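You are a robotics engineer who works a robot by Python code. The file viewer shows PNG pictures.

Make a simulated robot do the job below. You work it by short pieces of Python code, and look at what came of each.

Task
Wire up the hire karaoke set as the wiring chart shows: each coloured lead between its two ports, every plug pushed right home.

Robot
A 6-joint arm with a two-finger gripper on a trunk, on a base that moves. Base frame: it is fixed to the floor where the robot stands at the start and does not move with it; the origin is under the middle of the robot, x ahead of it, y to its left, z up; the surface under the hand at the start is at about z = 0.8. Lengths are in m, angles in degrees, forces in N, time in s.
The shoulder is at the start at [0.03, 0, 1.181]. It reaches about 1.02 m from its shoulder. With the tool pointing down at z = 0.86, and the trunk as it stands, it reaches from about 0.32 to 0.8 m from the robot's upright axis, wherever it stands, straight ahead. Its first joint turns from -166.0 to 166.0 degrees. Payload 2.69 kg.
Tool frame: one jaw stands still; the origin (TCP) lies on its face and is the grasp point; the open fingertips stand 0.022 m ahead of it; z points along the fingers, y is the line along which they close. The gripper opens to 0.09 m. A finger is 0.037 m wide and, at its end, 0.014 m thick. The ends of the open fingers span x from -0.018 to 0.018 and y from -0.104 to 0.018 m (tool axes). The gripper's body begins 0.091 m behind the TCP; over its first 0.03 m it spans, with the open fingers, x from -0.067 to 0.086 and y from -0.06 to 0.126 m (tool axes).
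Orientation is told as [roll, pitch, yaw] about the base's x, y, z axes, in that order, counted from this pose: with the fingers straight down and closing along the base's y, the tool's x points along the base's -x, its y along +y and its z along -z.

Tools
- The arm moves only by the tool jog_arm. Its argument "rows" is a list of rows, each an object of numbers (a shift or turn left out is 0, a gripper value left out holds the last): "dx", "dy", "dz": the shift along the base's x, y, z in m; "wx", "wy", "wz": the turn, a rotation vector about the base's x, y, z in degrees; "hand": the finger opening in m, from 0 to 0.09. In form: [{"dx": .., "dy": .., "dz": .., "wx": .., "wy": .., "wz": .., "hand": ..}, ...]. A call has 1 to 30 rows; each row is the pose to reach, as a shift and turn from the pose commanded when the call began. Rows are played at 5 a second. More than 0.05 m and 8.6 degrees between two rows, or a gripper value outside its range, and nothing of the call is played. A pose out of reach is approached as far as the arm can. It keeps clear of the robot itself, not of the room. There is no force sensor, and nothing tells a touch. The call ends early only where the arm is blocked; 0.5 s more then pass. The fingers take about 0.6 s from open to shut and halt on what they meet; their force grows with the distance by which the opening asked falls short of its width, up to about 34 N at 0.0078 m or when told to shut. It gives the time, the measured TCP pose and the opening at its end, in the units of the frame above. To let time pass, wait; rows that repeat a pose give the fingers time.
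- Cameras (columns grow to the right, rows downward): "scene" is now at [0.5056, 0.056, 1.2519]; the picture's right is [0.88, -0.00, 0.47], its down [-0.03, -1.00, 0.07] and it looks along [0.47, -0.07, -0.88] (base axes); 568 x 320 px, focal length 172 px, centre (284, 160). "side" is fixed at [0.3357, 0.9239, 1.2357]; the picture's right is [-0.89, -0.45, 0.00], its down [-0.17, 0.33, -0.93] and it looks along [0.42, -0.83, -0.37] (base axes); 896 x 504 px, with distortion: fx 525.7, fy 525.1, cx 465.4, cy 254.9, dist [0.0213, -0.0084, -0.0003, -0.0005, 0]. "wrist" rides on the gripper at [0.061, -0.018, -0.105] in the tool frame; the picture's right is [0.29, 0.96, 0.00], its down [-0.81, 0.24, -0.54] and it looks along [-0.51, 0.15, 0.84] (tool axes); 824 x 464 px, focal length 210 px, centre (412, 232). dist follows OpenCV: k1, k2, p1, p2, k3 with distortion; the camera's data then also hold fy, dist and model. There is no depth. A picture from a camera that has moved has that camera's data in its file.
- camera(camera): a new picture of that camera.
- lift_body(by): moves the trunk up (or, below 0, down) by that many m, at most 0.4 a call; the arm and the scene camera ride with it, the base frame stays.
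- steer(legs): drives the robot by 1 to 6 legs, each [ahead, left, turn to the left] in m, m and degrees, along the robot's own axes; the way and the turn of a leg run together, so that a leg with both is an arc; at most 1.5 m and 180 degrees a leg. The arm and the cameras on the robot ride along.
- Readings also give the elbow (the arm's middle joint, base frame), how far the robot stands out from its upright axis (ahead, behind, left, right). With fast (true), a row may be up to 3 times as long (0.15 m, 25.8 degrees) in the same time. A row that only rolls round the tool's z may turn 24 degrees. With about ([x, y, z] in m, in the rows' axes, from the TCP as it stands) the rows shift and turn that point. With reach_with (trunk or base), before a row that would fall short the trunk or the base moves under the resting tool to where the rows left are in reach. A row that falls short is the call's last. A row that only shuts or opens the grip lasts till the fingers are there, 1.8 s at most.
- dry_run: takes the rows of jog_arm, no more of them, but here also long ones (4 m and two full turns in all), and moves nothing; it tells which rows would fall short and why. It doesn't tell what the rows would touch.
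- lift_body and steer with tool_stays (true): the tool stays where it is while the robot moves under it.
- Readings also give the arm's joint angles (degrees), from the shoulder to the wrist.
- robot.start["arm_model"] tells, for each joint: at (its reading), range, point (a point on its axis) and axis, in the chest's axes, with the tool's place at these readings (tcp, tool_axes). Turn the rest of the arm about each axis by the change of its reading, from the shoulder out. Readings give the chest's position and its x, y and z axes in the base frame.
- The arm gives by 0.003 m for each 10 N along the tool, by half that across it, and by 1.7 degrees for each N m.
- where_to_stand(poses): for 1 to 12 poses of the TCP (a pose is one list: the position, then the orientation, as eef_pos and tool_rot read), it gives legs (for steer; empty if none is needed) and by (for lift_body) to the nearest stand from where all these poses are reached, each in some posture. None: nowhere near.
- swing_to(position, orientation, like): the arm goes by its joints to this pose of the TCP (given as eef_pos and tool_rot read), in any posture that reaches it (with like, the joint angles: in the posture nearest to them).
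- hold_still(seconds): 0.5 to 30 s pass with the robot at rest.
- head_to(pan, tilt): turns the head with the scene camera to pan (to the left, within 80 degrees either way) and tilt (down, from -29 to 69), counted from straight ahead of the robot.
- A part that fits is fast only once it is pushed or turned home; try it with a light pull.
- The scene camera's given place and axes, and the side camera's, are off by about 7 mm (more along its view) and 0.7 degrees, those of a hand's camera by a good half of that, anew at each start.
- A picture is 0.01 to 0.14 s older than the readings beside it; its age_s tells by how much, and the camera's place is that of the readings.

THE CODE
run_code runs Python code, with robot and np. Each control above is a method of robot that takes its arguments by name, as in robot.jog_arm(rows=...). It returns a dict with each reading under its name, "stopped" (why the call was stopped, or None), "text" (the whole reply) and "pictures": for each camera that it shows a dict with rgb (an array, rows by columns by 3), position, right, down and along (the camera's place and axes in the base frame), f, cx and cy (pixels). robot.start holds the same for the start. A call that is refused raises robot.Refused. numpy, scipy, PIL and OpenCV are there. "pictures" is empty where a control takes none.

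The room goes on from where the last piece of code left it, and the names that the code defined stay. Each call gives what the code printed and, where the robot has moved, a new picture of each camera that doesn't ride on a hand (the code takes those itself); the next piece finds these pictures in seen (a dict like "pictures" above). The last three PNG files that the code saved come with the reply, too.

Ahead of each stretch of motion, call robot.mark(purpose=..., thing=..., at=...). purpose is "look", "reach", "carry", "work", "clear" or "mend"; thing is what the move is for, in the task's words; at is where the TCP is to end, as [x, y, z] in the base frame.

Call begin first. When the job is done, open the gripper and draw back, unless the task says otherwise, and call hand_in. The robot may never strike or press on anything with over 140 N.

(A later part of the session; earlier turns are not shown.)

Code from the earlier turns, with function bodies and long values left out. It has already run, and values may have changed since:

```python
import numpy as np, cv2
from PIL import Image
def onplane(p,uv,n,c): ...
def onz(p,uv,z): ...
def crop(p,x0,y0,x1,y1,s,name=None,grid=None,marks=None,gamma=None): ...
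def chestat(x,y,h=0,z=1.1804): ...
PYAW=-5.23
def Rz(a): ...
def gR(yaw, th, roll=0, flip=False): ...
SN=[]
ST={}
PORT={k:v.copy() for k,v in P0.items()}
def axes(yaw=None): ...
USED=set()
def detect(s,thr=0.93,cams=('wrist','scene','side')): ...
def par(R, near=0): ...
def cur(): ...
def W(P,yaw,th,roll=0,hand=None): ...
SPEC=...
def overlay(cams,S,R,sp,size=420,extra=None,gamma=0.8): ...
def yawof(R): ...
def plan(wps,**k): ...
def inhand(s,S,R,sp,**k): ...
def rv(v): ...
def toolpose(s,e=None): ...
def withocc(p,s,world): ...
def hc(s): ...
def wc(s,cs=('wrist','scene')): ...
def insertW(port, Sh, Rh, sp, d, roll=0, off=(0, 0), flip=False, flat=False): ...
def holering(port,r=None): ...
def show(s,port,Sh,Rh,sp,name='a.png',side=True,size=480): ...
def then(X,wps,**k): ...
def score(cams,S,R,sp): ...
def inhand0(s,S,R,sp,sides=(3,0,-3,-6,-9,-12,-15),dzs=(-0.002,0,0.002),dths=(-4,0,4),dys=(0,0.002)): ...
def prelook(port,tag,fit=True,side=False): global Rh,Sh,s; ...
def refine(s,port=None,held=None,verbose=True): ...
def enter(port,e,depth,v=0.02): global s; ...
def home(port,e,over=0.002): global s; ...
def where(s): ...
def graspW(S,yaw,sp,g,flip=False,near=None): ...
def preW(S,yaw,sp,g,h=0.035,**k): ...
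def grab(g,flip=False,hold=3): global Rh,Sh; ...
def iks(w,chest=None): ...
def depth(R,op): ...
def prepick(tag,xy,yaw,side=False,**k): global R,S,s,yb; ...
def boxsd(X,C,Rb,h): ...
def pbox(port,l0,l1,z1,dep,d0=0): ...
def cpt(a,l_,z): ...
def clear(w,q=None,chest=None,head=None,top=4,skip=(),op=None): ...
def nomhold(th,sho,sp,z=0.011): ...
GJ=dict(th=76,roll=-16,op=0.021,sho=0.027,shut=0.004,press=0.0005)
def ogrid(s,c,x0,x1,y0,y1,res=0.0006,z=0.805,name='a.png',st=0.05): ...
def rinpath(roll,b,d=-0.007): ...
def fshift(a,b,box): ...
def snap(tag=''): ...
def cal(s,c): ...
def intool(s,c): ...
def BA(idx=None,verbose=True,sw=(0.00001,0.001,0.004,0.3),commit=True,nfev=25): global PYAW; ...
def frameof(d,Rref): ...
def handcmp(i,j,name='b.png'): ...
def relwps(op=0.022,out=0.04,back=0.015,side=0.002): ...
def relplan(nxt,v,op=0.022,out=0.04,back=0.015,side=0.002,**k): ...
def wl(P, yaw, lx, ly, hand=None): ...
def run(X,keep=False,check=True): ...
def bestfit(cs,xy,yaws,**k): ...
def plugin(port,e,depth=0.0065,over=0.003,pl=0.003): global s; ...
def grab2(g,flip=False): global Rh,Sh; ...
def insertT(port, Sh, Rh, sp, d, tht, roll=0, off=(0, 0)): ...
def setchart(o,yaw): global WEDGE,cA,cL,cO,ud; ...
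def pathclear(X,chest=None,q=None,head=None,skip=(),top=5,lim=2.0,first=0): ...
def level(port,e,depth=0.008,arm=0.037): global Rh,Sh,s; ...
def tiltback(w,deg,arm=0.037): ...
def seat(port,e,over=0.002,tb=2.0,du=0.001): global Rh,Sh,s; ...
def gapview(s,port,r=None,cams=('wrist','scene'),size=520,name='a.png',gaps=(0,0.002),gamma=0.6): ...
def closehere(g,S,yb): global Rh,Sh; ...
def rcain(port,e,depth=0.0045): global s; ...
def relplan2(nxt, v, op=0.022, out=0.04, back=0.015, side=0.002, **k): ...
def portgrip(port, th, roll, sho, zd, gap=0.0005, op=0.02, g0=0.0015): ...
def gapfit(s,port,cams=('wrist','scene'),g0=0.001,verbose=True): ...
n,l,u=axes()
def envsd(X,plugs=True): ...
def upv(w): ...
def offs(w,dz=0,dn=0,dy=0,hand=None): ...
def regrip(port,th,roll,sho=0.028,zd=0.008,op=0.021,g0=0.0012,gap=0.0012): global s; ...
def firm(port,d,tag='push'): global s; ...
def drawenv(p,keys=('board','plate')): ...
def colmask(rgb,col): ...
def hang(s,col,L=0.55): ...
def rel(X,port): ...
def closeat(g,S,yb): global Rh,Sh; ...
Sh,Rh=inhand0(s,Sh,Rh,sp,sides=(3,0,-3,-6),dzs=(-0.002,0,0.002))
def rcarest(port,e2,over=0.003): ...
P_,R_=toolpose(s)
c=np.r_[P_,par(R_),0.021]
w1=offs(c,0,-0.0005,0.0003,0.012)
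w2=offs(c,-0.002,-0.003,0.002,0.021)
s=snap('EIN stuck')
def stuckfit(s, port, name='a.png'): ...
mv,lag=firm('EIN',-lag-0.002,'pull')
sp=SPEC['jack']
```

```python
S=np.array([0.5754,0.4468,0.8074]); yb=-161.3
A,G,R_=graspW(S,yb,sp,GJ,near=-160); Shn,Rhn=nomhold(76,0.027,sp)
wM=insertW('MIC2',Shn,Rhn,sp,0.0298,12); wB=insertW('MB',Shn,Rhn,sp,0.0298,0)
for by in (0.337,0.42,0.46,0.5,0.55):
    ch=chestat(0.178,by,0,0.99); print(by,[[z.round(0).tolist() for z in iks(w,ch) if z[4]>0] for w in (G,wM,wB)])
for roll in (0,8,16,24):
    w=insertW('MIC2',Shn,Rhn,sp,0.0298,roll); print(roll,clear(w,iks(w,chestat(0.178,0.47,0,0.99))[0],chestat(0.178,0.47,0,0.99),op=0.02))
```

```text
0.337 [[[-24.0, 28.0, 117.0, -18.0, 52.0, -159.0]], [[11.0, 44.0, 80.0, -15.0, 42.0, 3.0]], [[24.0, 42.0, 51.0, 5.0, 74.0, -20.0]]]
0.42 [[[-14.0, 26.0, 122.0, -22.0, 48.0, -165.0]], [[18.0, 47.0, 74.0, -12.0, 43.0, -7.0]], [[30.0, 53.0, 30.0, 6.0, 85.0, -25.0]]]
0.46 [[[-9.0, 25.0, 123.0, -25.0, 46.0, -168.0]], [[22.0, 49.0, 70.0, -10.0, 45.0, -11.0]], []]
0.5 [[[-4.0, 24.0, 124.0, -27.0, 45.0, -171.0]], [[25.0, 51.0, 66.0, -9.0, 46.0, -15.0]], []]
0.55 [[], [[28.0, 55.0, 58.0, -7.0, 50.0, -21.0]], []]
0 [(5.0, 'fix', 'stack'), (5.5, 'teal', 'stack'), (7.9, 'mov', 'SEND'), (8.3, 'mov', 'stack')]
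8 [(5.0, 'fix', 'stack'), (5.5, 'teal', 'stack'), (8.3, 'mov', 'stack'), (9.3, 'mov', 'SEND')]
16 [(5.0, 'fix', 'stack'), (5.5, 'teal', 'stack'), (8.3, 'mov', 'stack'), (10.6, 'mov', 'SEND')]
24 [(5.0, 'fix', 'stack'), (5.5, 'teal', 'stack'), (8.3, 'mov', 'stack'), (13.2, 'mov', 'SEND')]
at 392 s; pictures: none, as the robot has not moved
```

```python
pre=preW(S,yb,sp,GJ,near=-160); print(pre.round(3),gR(*pre[3:6])[:,2].round(2))
X=relplan2([wl([0.78,0.19,1.01],-30,-4,8,0.021),wl([0.66,0.37,0.96],-110,6,14,0.021),pre],v=[0.25,0.25,0.18],op=0.02,out=0.036,back=0.012,w=75)
if pathclear(X,first=4):
    robot.mark(purpose='reach',thing='black lead, first plug',at=[float(v) for v in G[:3]])
    run(X); prepick('black1 pre',S[:2],yb,side=True); Image.fromarray(s['wrist']['rgb']).save('b.png'); where(s)
```

```text
[   0.599    0.461    0.861 -161.3     76.     -16.       0.021] [-0.14 -0.33 -0.93]
rows 19 ok False qmin [-26.  16.  70. -17.  55. -13.] qmax [ 19.  39. 116.  -5.  63. 200.] step [ 4.  4.  6.  2.  3. 20.] end [-26.  24. 116. -17.  57. 200.] err 0.0
 clear [(9.8, 'fix', 'EIN', 4), (13.8, 'mov', 'EIN', 4), (16.7, 'teal', 'stack', 4), (17.1, 'fix', 'stack', 4), (21.0, 'mov', 'stack', 4)]
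at 392 s; pictures: none, as the robot has not moved
```

```python
yb=198.7; pre=preW(S,yb,sp,GJ,near=200); A,G,R_=graspW(S,yb,sp,GJ,near=200)
X=relplan2([wl([0.78,0.19,1.01],25,-4,8,0.021),wl([0.66,0.37,0.97],130,6,14,0.021),pre],v=[0.25,0.25,0.18],op=0.02,out=0.036,back=0.012,w=85)
if pathclear(X,first=4):
    robot.mark(purpose='reach',thing='black lead, first plug',at=[float(v) for v in G[:3]])
    run(X); prepick('black1 pre',S[:2],yb,side=True); Image.fromarray(s['wrist']['rgb']).save('b.png'); where(s)
```

```text
rows 20 ok True qmin [ -26.   16.   70.  -17.   55. -160.] qmax [ 19.  39. 116.  -3.  68. -13.] step [ 5.  4.  6.  3.  3. 15.] end [ -26.   24.  116.  -17.   57. -160.] err 0.0
 clear [(10.0, 'fix', 'EIN', 4), (14.3, 'mov', 'EIN', 4), (16.8, 'teal', 'stack', 4), (17.8, 'fix', 'stack', 4), (19.8, 'mov', 'stack', 4)]
t 396.9 P [0.599, 0.461, 0.8608] err(n,l,u) mm [-0.  -0.2  0.3] ang err [0.2 0.1 0.3] w 0.0214 q [ -26.   24.  116.  -16.   57. -161.] chest z 0.9895
 plug [0.5755 0.446  0.8068] yaw -162.3 pitch 2.5 scores [27.5, 27.5, 27.5, 27.5, 27.5]
 tool [0.5991 0.4617 0.862 ] cmd None par [-161.1   76.   -15.8] w 0.0214
at 397 s; pictures: scene, side, a.png, b.png
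```

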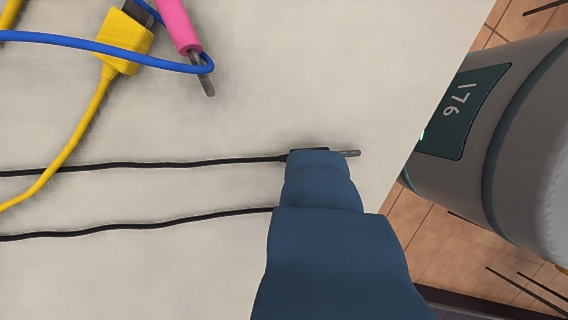

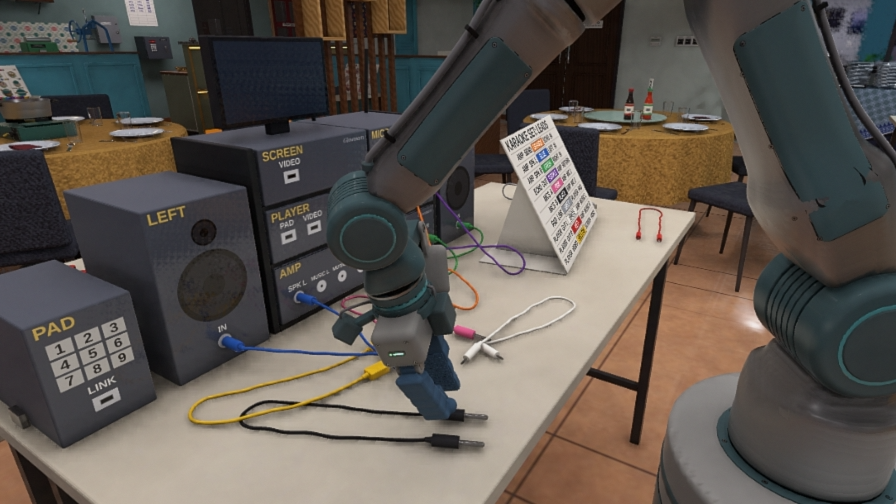

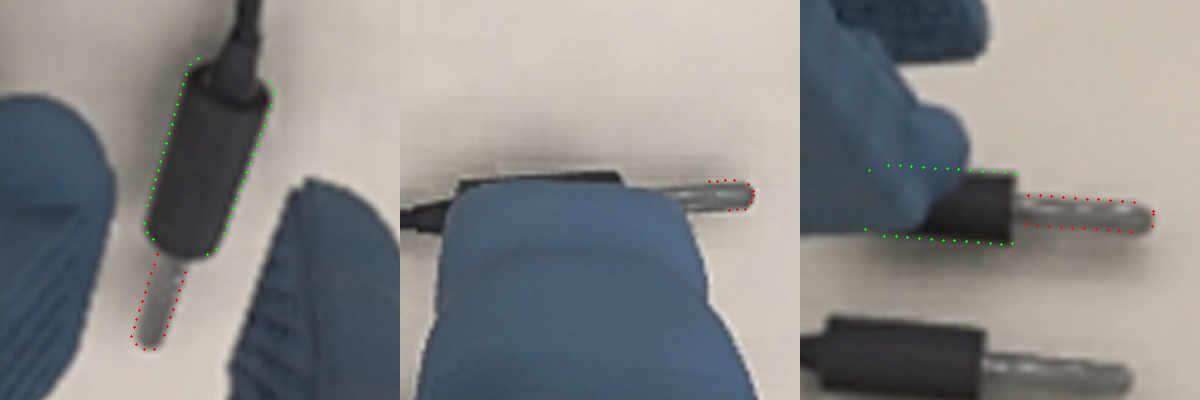

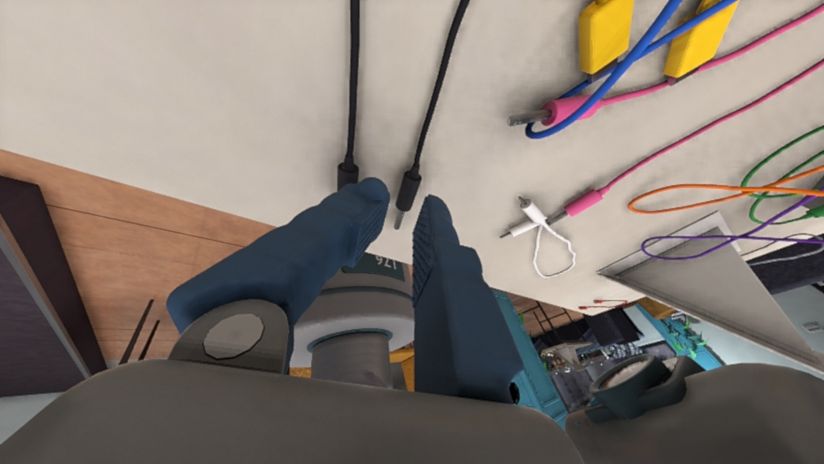

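```python
r=grab(GJ); s=snap('black1 closed'); print((Sh*1000).round(1)); Sh,Rh=inhand0(s,Sh,Rh,sp,sides=(3,0,-3,-6),dzs=(-0.002,0,0.002))
Image.fromarray(overlay(hc(s),Sh,Rh,sp,420)).save('a.png')
if r['width']>0.009:
    robot.mark(purpose='carry',thing='black lead to AMP MIC 2',at=[0.85,0.16,0.86])
    c=cur()[0]; w1=c.copy(); w1[:3]+=[0,0,0.025]
    X=plan([w1,wl([0.585,0.42,0.95],170,10,12),wl([0.62,0.34,1.07],95,4,6),wl([0.69,0.26,1.06],30,-6,6)],v=[0.08,0.16,0.16,0.16],w=55)
    if pathclear(X,skip=('table',)):
        run(X); s=snap('black1 lifted'); where(s); Image.fromarray(s['wrist']['rgb']).save('b.png')
```

```text
t 398.8 P [0.6026, 0.4503, 0.8253] err(n,l,u) mm [ 0.6 -0.9  1.1] ang err [ 0.2 -0.4 -0.4] w 0.01 q [ -24.   28.  117.  -18.   53. -159.] chest z 0.9896
[-22.3  -7.3  22.7]
 scores [26.9, 26.9, 26.9]
 fit n [(26, 25), (0, 41)] med res 0.09 sig [0.14 0.07 0.13] [0.  0.3 0.2]
 in hand S [-21.7  -8.5  21.4] theta 77.4 side -3.1 tip [-50.8 -10.2  27.9]
rows 21 ok True qmin [ -24.    4.  102.  -18.   53. -160.] qmax [  7.  28. 117.  -2.  74. -35.] step [ 3.  4.  2.  2.  3. 10.] end [  7.   8. 102.  -6.  63. -35.] err 0.0
 clear [(200.0, 'body', 'stack', 20), (201.0, 'mov', 'stack', 20), (205.9, 'teal', 'stack', 20), (209.7, 'cam', 'LIN', 0), (217.8, 'fix', 'stack', 20)]
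t 404.1 P [0.6889, 0.259, 1.0594] err(n,l,u) mm [-1.  -1.1 -0.6] ang err [ 0.1 -0.  -0.4] w 0.0099 q [  6.   8. 102.  -6.  64. -35.] chest z 0.9887
 tool [0.6886 0.2593 1.0597] cmd None par [30.  87.8  7.9] w 0.0099
at 404 s; pictures: scene, side, a.png, b.png
```

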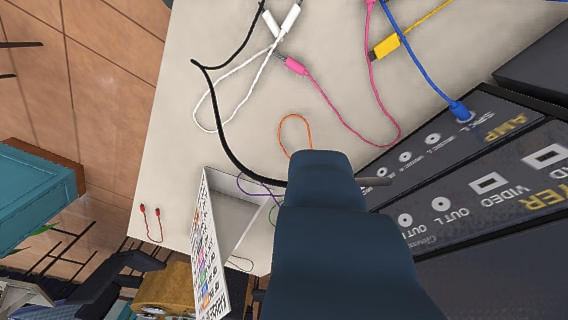

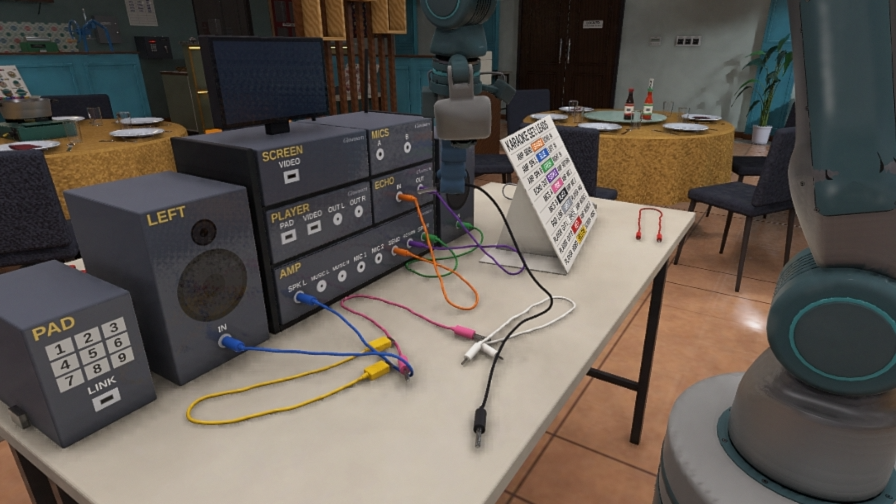

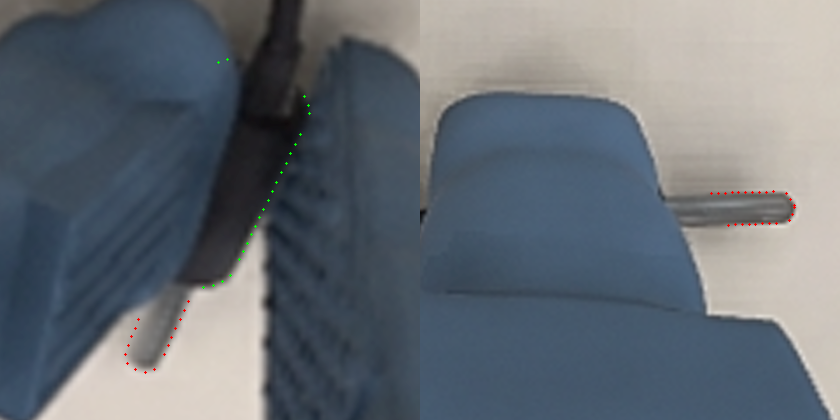

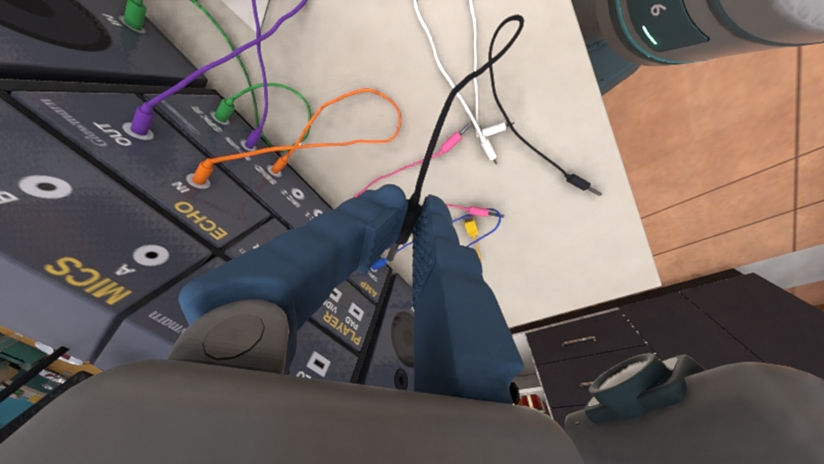

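```python
Sh,Rh=inhand0(s,Sh,Rh,sp,sides=(3,0,-3),dzs=(-0.002,0,0.002))
w=insertW('MIC2',Sh,Rh,sp,-0.007,12); w0=w.copy(); w0[:3]+=-n*0.022+[0,0.008,0.014]
X=plan([W([0.78,0.20,0.97],2,80,12),w0,w],v=[0.18,0.14,0.07],w=45)
if pathclear(X):
    run(X); e=prelook('MIC2','MIC2 pre'); Image.fromarray(s['wrist']['rgb']).save('b.png'); print(clear(insertW('MIC2',Sh,Rh,sp,0.0298,12)))
```

```text
scores [17.8, 17.8, 17.8]
 fit n [(20, 27), (0, 39)] med res 0.19 sig [0.18 0.1  0.18] [0.  0.4 0.3]
 in hand S [-21.8  -8.   21.8] theta 77.1 side -1.8 tip [-50.9  -8.9  28.5]
rows 13 ok True qmin [  6.   8.  87. -15.  40. -35.] qmax [ 11.  39. 102.  -6.  64.   1.] step [1. 4. 2. 2. 4. 7.] end [ 11.  39.  87. -15.  40.   1.] err 0.0
 clear [(27.5, 'mov', 'SEND', 12), (36.1, 'fix', 'table', 12), (39.1, 'teal', 'stack', 12), (41.7, 'fix', 'stack', 12), (42.7, 'body', 'EIN', 12)]
t 407.2 P [0.8513, 0.1604, 0.8625] err(n,l,u) mm [-0.1 -2.7 -0.1] ang err [-0.1  0.   0.2] w 0.01 q [ 11.  38.  88. -16.  40.   1.] chest z 0.9889
 rings wMUSL:40/0.10 wMIC2:21/0.07 sMIC1:39/0.10 sMIC2:35/0.07 e [ 0.5  0.5 -0.5] [ 0.01 -0.   -0.02] dport [ 0.01 -0.04  0.09]
 tip rel. port (in,left,up) mm [-7.03 -1.35 -0.15] axis yaw,pitch,roll [ -0.1   0.1 -27. ]
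 fit n [(18, 20), (0, 30)] med res 0.17 sig [0.16 0.1  0.17] [0.  0.3 0.3]
 in hand S [-21.9  -7.9  21.9] theta 76.7 side -1.9 tip [-50.9  -8.9  28.8]
 tip rel. port (in,left,up) mm [-6.92 -1.36 -0.44] axis yaw,pitch,roll [ -0.2  -0.3 -27. ]
[(3.3, 'teal', 'stack'), (5.0, 'fix', 'stack'), (7.2, 'mov', 'stack'), (19.9, 'body', 'stack')]
at 408 s; pictures: scene, side, a.png, b.png
```

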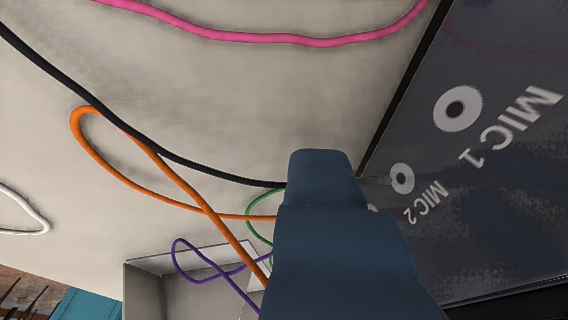

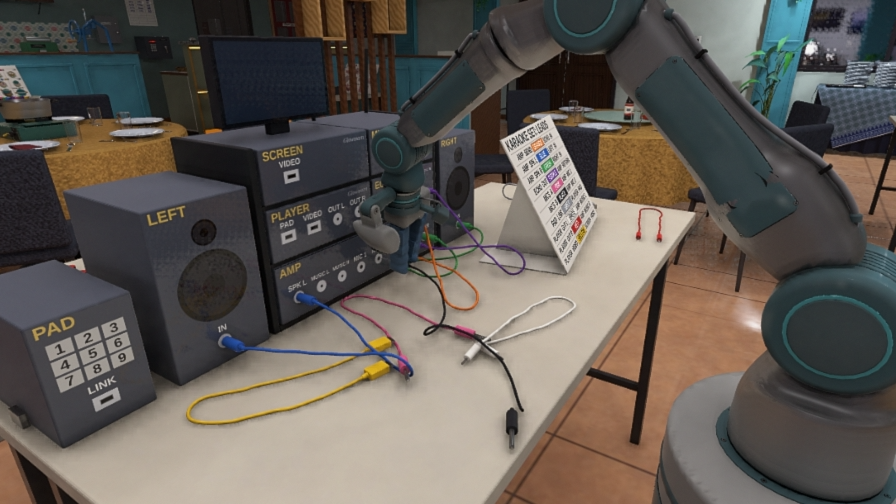

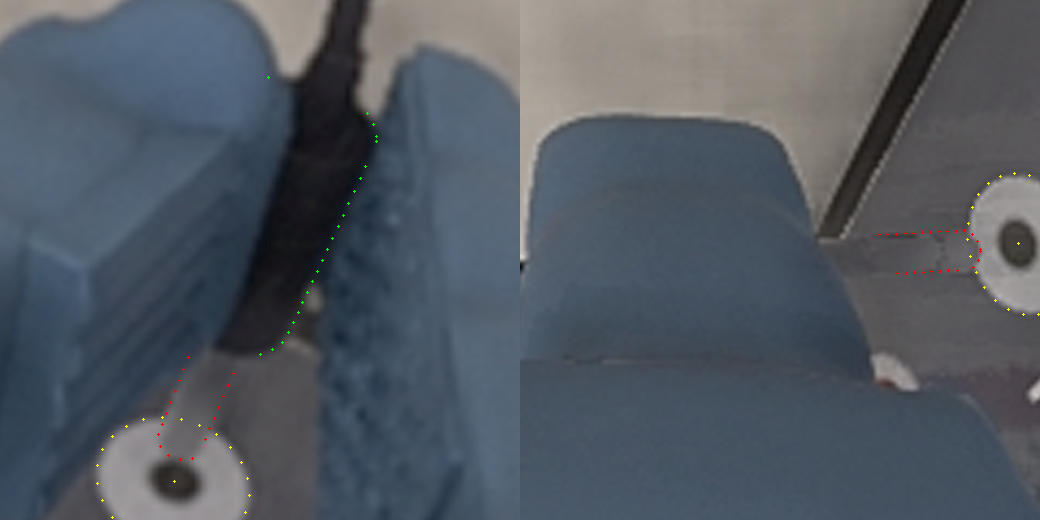

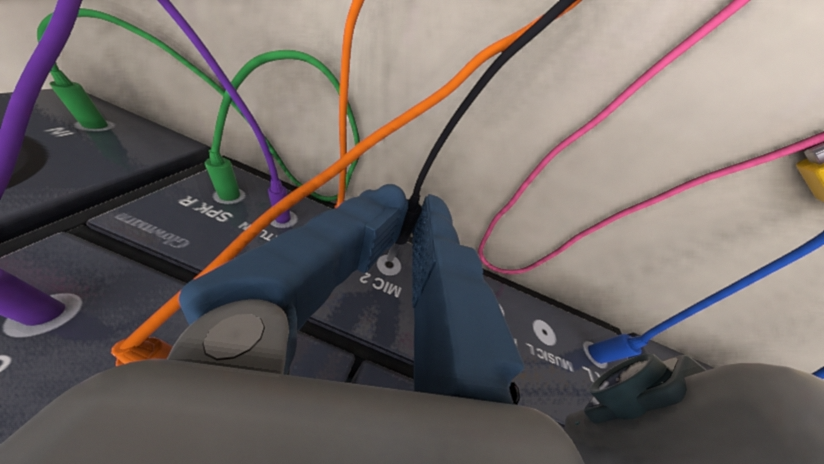

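```python
s2=snap('chk'); S2,R2=bestfit([cal(s2,'side')],onz(cal(s2,'side'),(512,433),0.807)[:2],(130,140,150),ds=(0,0.004,-0.004)); SN.pop()
def jackin(port,e,over=0.0055):
    global s
    robot.mark(purpose='work',thing='plug into '+port,at=[float(v) for v in cur()[0][:3]+axes()[0]*(sp['Lp']-e[0])])
    e2=enter(port,e,0.0065); a,b=inhand(s,Sh,Rh,sp,rngs=(2,1.5,1.2),parts=(0,),sig=(0.002,0.001,0.001,0.01,2,2),verbose=False)
    show(s,port,Sh,Rh,sp,side=False,size=420,name='c.png'); slip=-(a-Sh)@Rh[:,0]; print(' slip mm %.1f'%(slip*1000))
    if e2[0]<0.0035 or slip>0.0025 or s['r']['width']<0.008: print('NOT IN?'); return False
    lag0=(ST['cmd'][0]-toolpose(s)[0])@axes()[0]; e3=home(port,e2,over-lag0); lag=(ST['cmd'][0]-toolpose(s)[0])@axes()[0]
    print(' pressing by mm %.1f'%(lag*1000),'w',s['r']['width'],clear(np.r_[toolpose(s)[0],par(toolpose(s)[1]),0.01],top=2)); gapview(s,port,name='a.png',size=420); handcmp(len(SN)-2,len(SN)-1); return lag
lag=jackin('MIC2',e)
```

```text
plug [0.5094 0.4499 0.8078] yaw 149.3 pitch -0.0 [0.1, -0.0, -0.8, -1.1, -1.5]
t 412.9 P [0.8667, 0.1616, 0.8623] err(n,l,u) mm [ 1.8  1.3 -0.6] ang err [-0.2  0.1 -0.1] w 0.0094 q [ 11.  40.  85. -15.  42.   1.] chest z 0.9889
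 tip rel. port (in,left,up) mm [ 7.04  0.3  -0.35] axis yaw,pitch,roll [ -0.3  -0.4 -27. ]
 in hand S [-21.9  -7.9  21.8] theta 77.0 side -1.7 tip [-50.9  -8.8  28.5]
 slip mm 0.1
t 416.7 P [0.8883, 0.159, 0.8623] err(n,l,u) mm [-5.5  0.8 -0.6] ang err [-0.1  0.8 -0.1] w 0.0099 q [ 11.  44.  78. -14.  46.   0.] chest z 0.9883
 tip rel. port (in,left,up) mm [29.83 -0.08 -1.23] axis yaw,pitch,roll [ -0.7  -1.2 -27.1]
 pressing by mm 5.2 w 0.0099 [(0.5, 'teal', 'stack'), (4.8, 'fix', 'stack')]
at 417 s; pictures: scene, side, c.png, a.png, b.png
```

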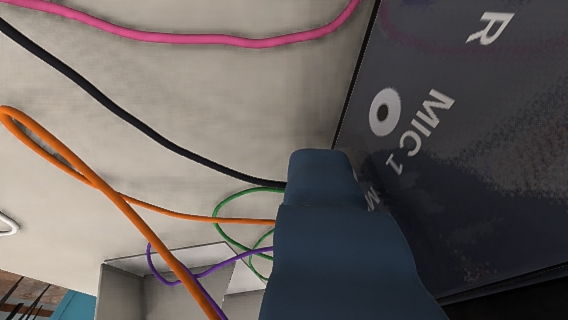

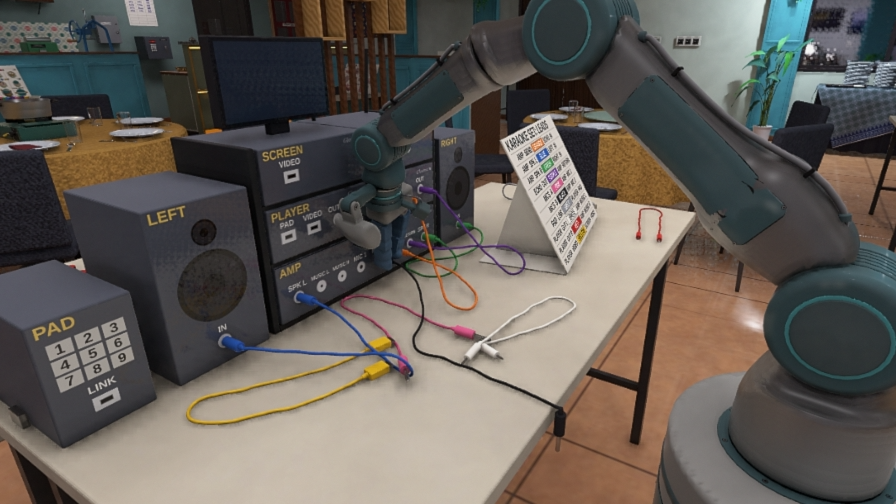

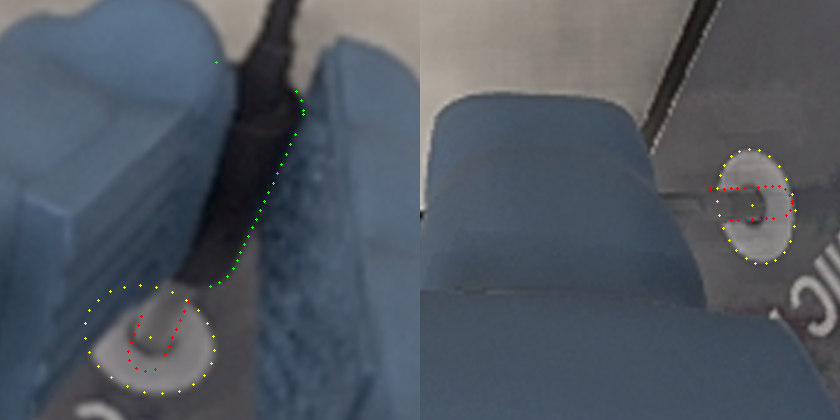

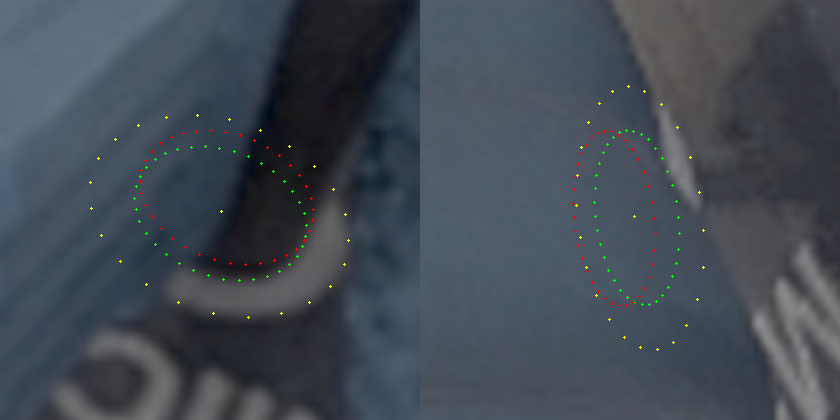

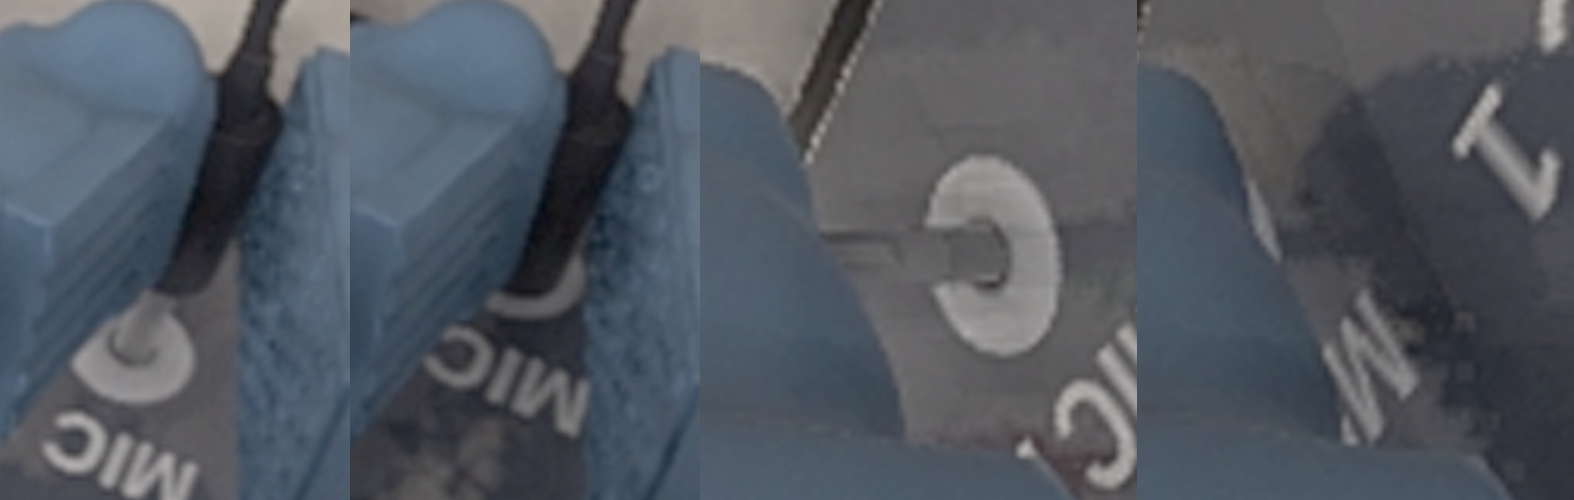

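```python
mv,lag=firm('MIC2',-lag-0.002,'pull'); USED.add('MIC2')
p=cal(s,'side'); crop(p,490,370,630,480,8,name='b.png',grid=10,gamma=0.8)
for uv in ((560,412),(560,436),(559,452)):
    print(uv,[onplane(p,np.array(uv,float),[0.9956,-0.0942,0],0.9956*0.755-0.0942*0.03-0.33-d).round(4) for d in(0,0.008,0.016)])
for uv in ((595,372),(535,462),(520,484),(640,303)): print('edge',onz(p,np.array(uv,float),0.8).round(4))
```

```text
t 417.4 P [0.8881, 0.159, 0.8623] err(n,l,u) mm [ 1.5  0.7 -0.6] ang err [0.  0.1 0. ] w 0.0099 q [ 11.  43.  79. -14.  44.   0.] chest z 0.9893
 gap MIC2 {'wrist': 0.01, 'scene': 0.5}
 moved mm -0.16 lag -1.8
(560, 412) [array([0.4606, 0.4215, 0.8352]), array([0.4548, 0.4449, 0.854 ]), array([0.4489, 0.4683, 0.8728])]
(560, 436) [array([0.4599, 0.4144, 0.7946]), array([0.4541, 0.4381, 0.8152]), array([0.4483, 0.4619, 0.8359])]
(559, 452) [array([0.4598, 0.4131, 0.7689]), array([0.454 , 0.4369, 0.7907]), array([0.4482, 0.4607, 0.8126])]
edge [0.4527 0.269  0.8   ]
edge [0.4711 0.4744 0.8   ]
edge [0.4748 0.5119 0.8   ]
edge [0.4318 0.0155 0.8   ]
at 417 s; pictures: scene, side, a.png, b.png
```

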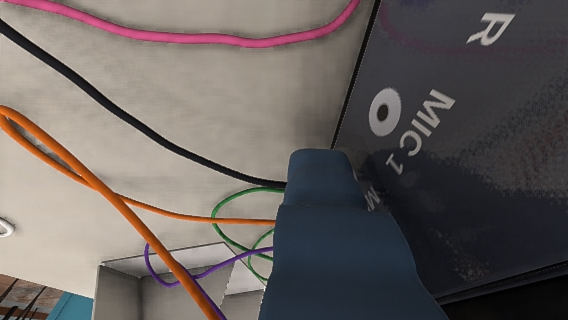

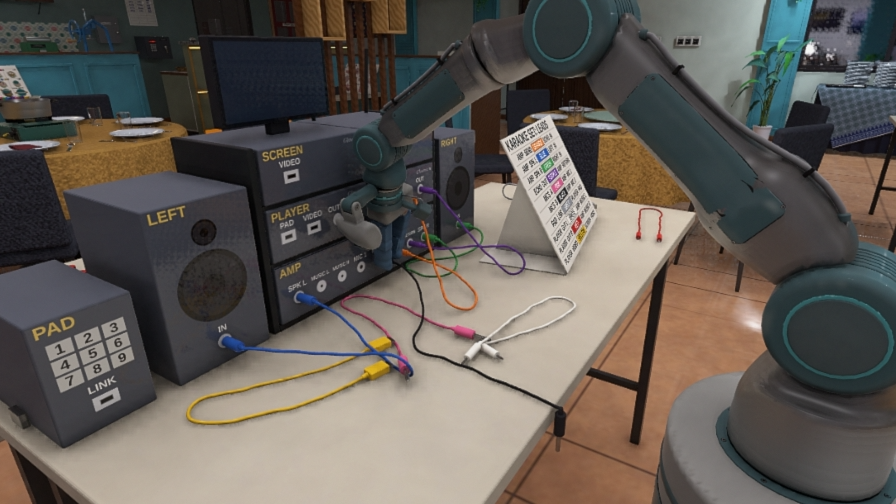

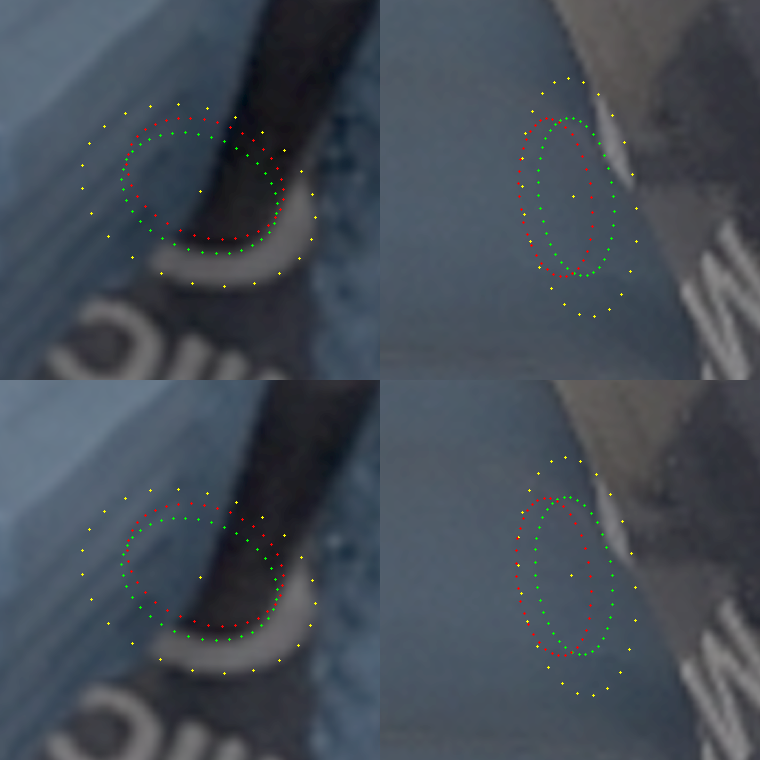

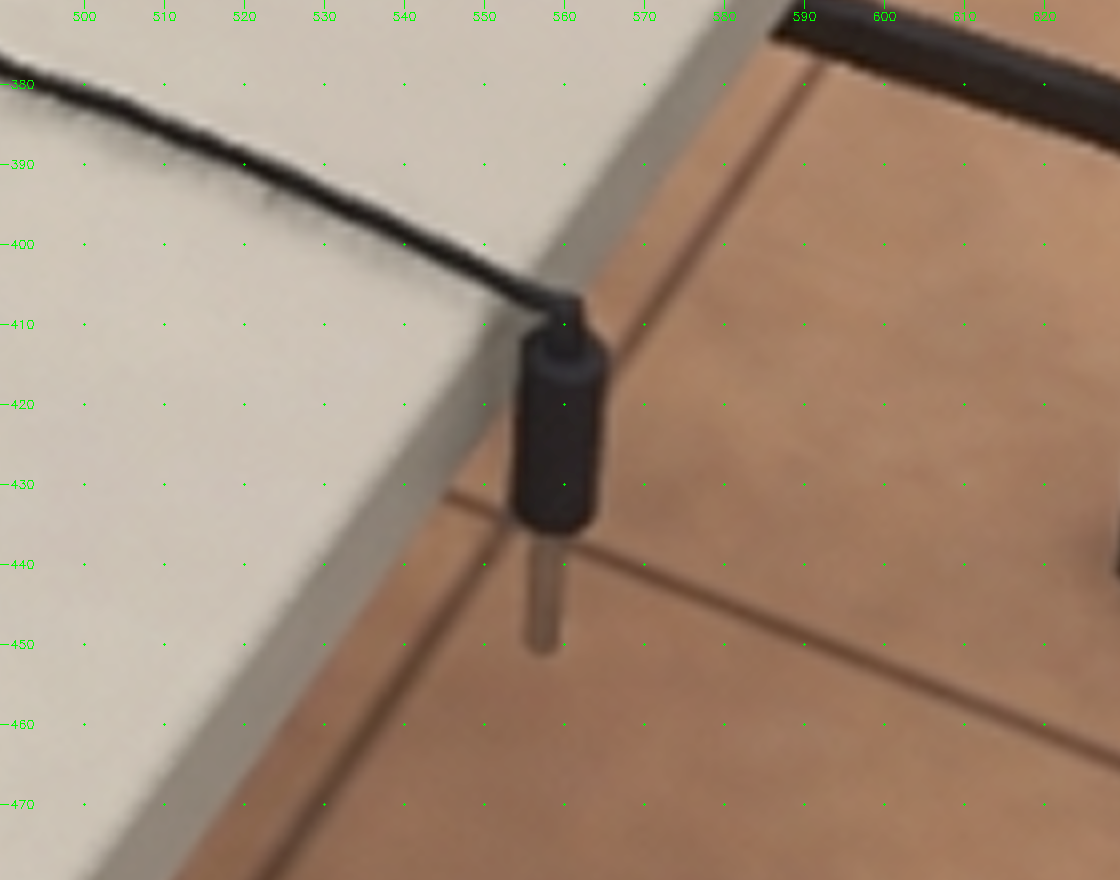

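```python
for uv in ((560,407),(550,403.5),(540,399),(520,390.5),(500,382),(470,365)): print(uv,onz(p,np.array(uv,float),0.8022).round(4))
ogrid(s,'side',0.44,0.76,0.24,0.56,res=0.0005,z=0.803,name='a.png')
for op in (0.0,0.004,0.01):
    for roll in (0,8,14): print(op,roll,np.round(depth(gR(0,90,roll),op),4))
x=SN[77]; print(toolpose(x)[0],par(toolpose(x)[1]),x['r']['width'])
for yaw in (90,100,-80):
    w=W([0.53,0.36,0.8232],yaw,90,8,0.003); print(yaw,[z.round(0) for z in iks(w)],clear(w,iks(w)[0],skip=('table',),top=2))
```

```text
(560, 407) [0.4738 0.3707 0.8022]
(550, 403.5) [0.4875 0.3697 0.8022]
(540, 399) [0.5023 0.3666 0.8022]
(520, 390.5) [0.5325 0.3614 0.8022]
(500, 382) [0.5643 0.3558 0.8022]
(470, 365) [0.6199 0.3372 0.8022]
0.0 0 [0.022  0.0106]
0.0 8 [0.0218 0.0089]
0.0 14 [0.0213 0.0076]
0.004 0 [0.022  0.0117]
0.004 8 [0.0218 0.0095]
0.004 14 [0.0213 0.0079]
0.01 0 [0.022  0.0131]
0.01 8 [0.0218 0.0101]
0.01 14 [0.0213 0.0079]
[0.7115 0.1223 0.8585] [-37.7854  90.1493   8.0832] 0.0198
90 [array([ -5.,   9., 147.,  -2.,  16., -83.])] [(312.1, 'body', 'SPKL'), (312.4, 'mov', 'SPKL')]
100 [array([ -4.,   9., 147.,   3.,  16., -99.])] [(309.5, 'body', 'SPKL'), (311.3, 'mov', 'SPKL')]
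-80 [array([ -5.,  15., 137.,  -1.,  36.,  86.])] [(243.2, 'head', 'SPKL'), (271.4, 'head', 'stack')]
at 417 s; pictures: a.png
```

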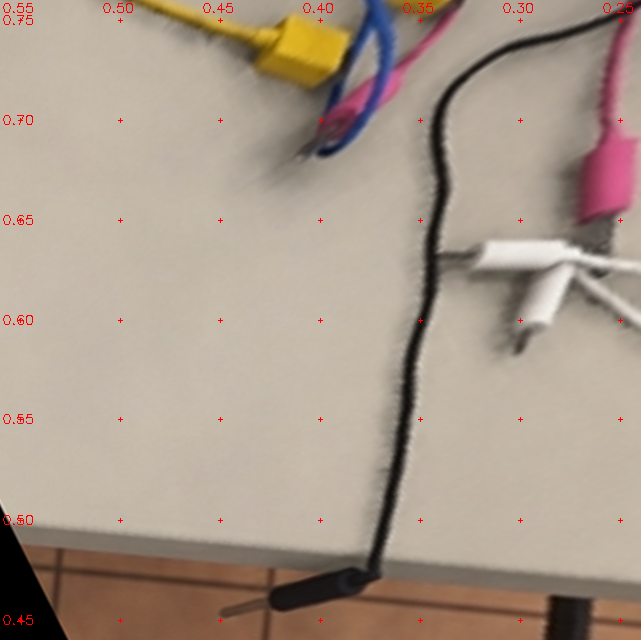

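```python
D0=W([0.536,0.361,0.85],80,90,-8,0.003)
X=relplan2([wl([0.80,0.22,0.93],10,-6,10,0.015),wl([0.62,0.33,0.92],60,4,2,0.003),D0],v=[0.2,0.25,0.16],op=0.022,out=0.03,back=0.012,w=70)
if pathclear(X,first=4):
    robot.mark(purpose='mend',thing='black lead, plug hanging over the table edge',at=[0.536,0.361,0.823])
    run(X); s=snap('black edge'); detect(s,0.94); refine(s,verbose=False); where(s); gapfit(s,'MIC2')
    a=ogrid(s,'wrist',0.44,0.76,0.24,0.56,res=0.0005,z=0.803,name=None); b=ogrid(s,'scene',0.44,0.76,0.24,0.56,res=0.0005,z=0.803,name=None); Image.fromarray(np.hstack([a,b])).save('a.png'); Image.fromarray(s['wrist']['rgb']).save('b.png')
```

```text
rows 17 ok True qmin [ -3.  11.  79. -15.  41. -79.] qmax [ 11.  43. 135.   3.  51.   1.] step [ 2.  5.  7.  3.  3. 12.] end [ -3.  12. 135.   3.  41. -79.] err 0.0
 clear [(14.1, 'teal', 'stack', 4), (16.9, 'fix', 'MIC2', 4), (18.0, 'fix', 'stack', 4), (18.9, 'mov', 'stack', 4), (22.7, 'mov', 'MIC2', 4)]
t 421.2 P [0.5369, 0.3634, 0.8499] err(n,l,u) mm [ 0.7  2.5 -0.1] ang err [-0.1  0.1 -0.2] w 0.0037 q [ -3.  12. 134.   3.  41. -79.] chest z 0.9899
 tool [0.5372 0.3633 0.8502] cmd None par [80.  90.  -8.2] w 0.0037
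 gap MIC2 {'wrist': 1.0, 'scene': 1.0}
at 421 s; pictures: scene, side, a.png, b.png
```

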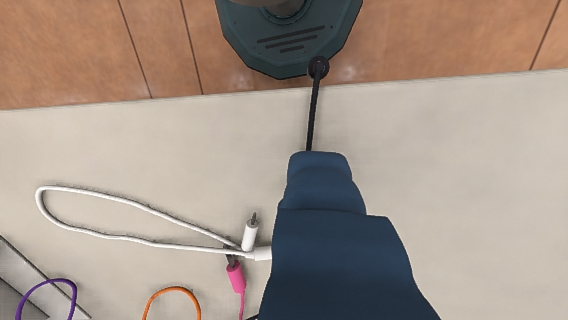

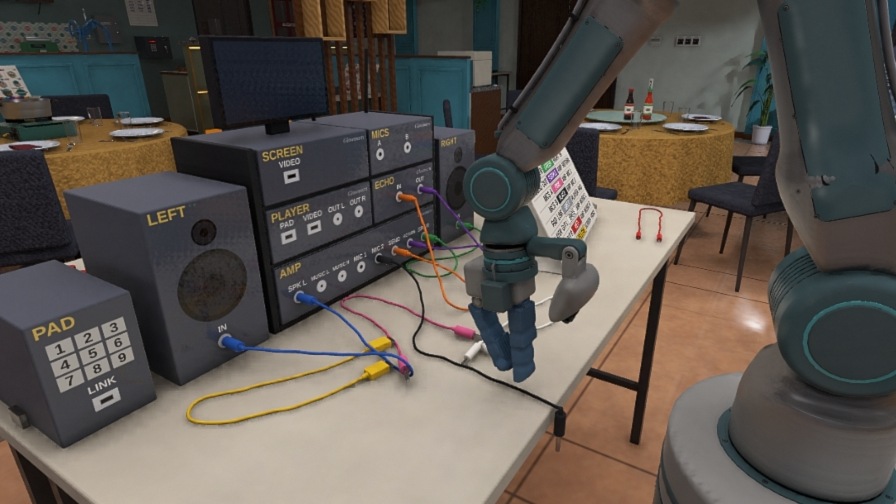

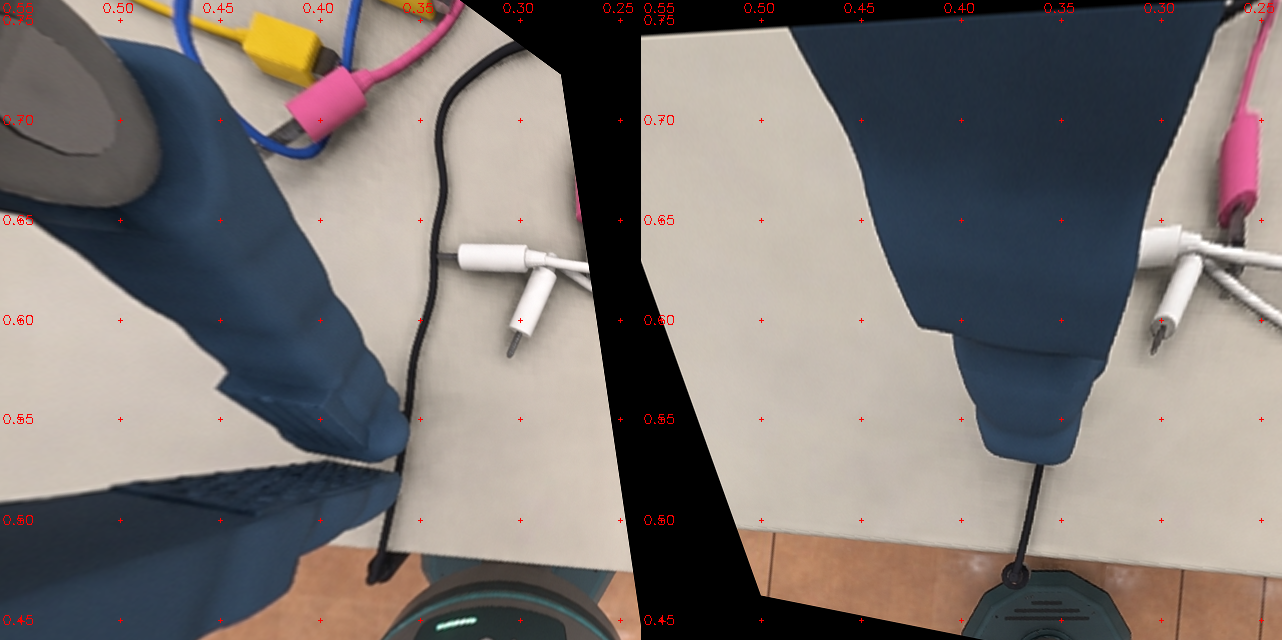

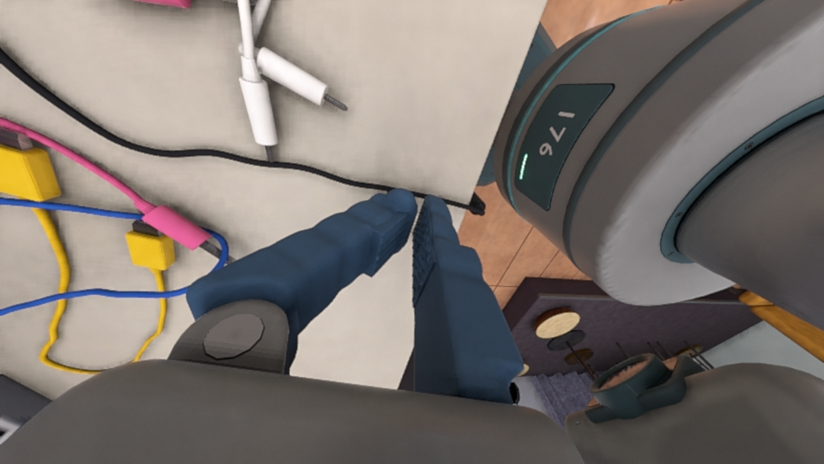

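```python
D1=W([0.536,0.362,0.8238],80,90,-8,0.003); D2=W([0.585,0.366,0.8238],86,90,-8); D3=W([0.638,0.392,0.8238],100,90,-8)
X=plan([D1],v=0.07,ta=0.3); X=then(X,[D2,D3],v=[0.06,0.07],ta=0.3)
if pathclear(X,skip=('table',)):
    run(X,keep=True); s=snap('black dragged'); refine(s,verbose=False); where(s)
    a=ogrid(s,'wrist',0.44,0.76,0.24,0.56,res=0.0005,z=0.803,name=None); b=ogrid(s,'scene',0.44,0.76,0.24,0.56,res=0.0005,z=0.803,name=None); Image.fromarray(np.hstack([a,b])).save('a.png')
```

```text
rows 14 ok True qmin [ -8.  12. 117.  -1.  36. -92.] qmax [ -3.  26. 135.   3.  45. -79.] step [1. 1. 2. 1. 2. 2.] end [ -8.  26. 117.  -1.  45. -92.] err 0.0
 clear [(179.5, 'body', 'SPKL', 13), (187.4, 'mov', 'SPKL', 13), (195.9, 'cam', 'SPKL', 13), (210.7, 'body', 'LIN', 13), (215.1, 'body', 'stack', 13)]
t 424.5 P [0.6383, 0.3905, 0.8254] err(n,l,u) mm [ 0.4 -1.5  1.6] ang err [ 0.1 -0.2 -0.1] w 0.0037 q [ -8.  26. 118.  -0.  45. -93.] chest z 0.9899
 tool [0.6378 0.3914 0.8263] cmd [0.638  0.392  0.8238] par [100.1  89.8  -8.1] w 0.0037
at 425 s; pictures: scene, side, a.png
```

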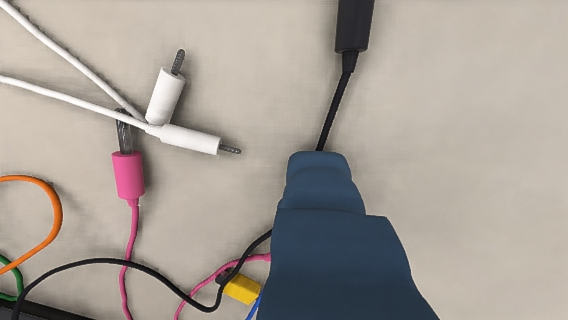

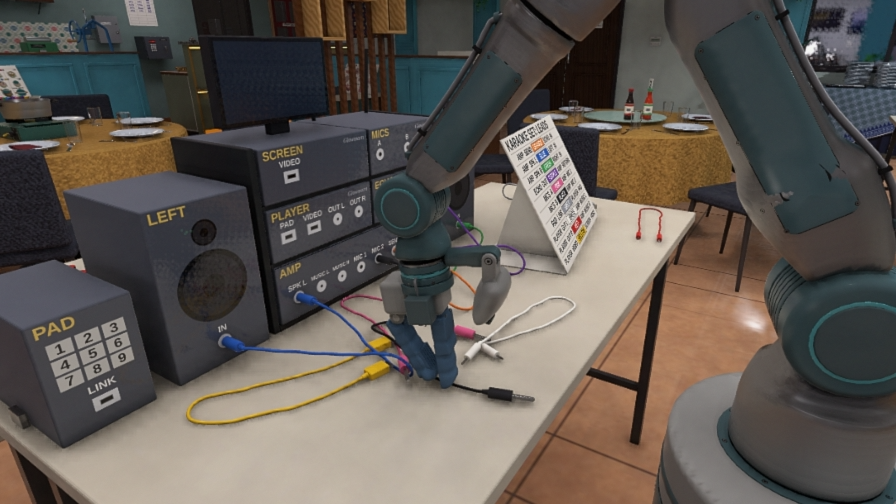

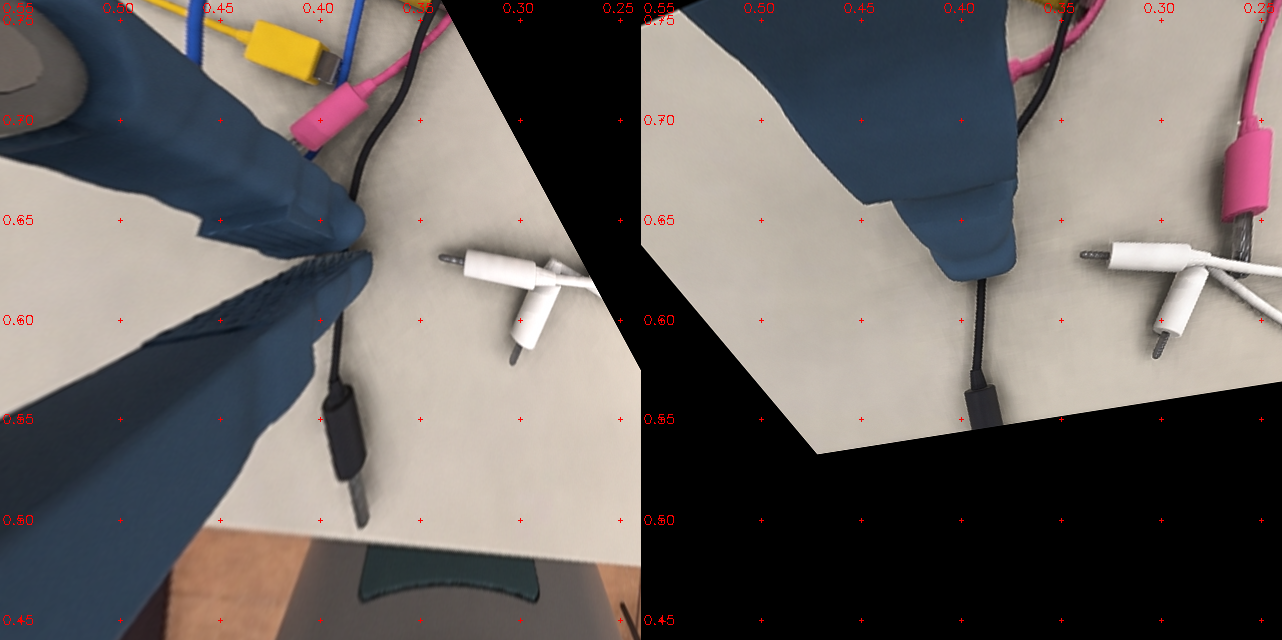

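```python
S,R=bestfit([cal(s,'side'),withocc(cal(s,'wrist'),s,True)],(0.534,0.385),(-168,-175,-160),ds=(0,0.004,-0.004)); yb=yawof(R)%360
c=cur()[0]; w1=c.copy(); w1[2]+=0.005; w2=c.copy(); w2[2]+=0.03; w2[0]-=0.01
pre=preW(S,yb,sp,GJ,near=190)
X=plan([w1,w2,wl([0.585,0.395,0.865],150,10,10,0.021),pre],v=[0.012,0.1,0.12,0.1],w=70,ta=0.3)
if pathclear(X,skip=('table',)):
    robot.mark(purpose='reach',thing='black lead, second plug',at=[float(v) for v in graspW(S,yb,sp,GJ,near=190)[1][:3]])
    run(X); prepick('black2 pre',S[:2],yb,side=True); Image.fromarray(s['wrist']['rgb']).save('b.png'); where(s)
```

```text
plug [0.5347 0.3829 0.8073] yaw -168.0 pitch 0.2 [29.3, 29.3, 29.3, 29.3, 29.3]
rows 12 ok True qmin [ -18.   19.  117.  -17.   45. -159.] qmax [ -8.  26. 125.  -0.  53. -92.] step [ 2.  2.  1.  3.  2. 11.] end [ -18.   19.  125.  -17.   53. -159.] err 0.0
 clear [(179.7, 'body', 'SPKL', 0), (187.6, 'mov', 'SPKL', 0), (196.2, 'cam', 'SPKL', 0), (210.9, 'body', 'LIN', 0), (215.1, 'body', 'stack', 0)]
t 427.8 P [0.5593, 0.3946, 0.8603] err(n,l,u) mm [-0.5  0.  -0.2] ang err [-0.1 -0.4  0.2] w 0.0204 q [ -18.   18.  125.  -17.   54. -160.] chest z 0.9898
 plug [0.5384 0.3779 0.8035] yaw -162.5 pitch -4.5 scores [2.5, 0.3, -0.1, -1.0, -1.4]
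 tool [0.5597 0.3957 0.8611] cmd None par [-168.    75.5  -15.8] w 0.0204
at 428 s; pictures: scene, side, a.png, b.png
```

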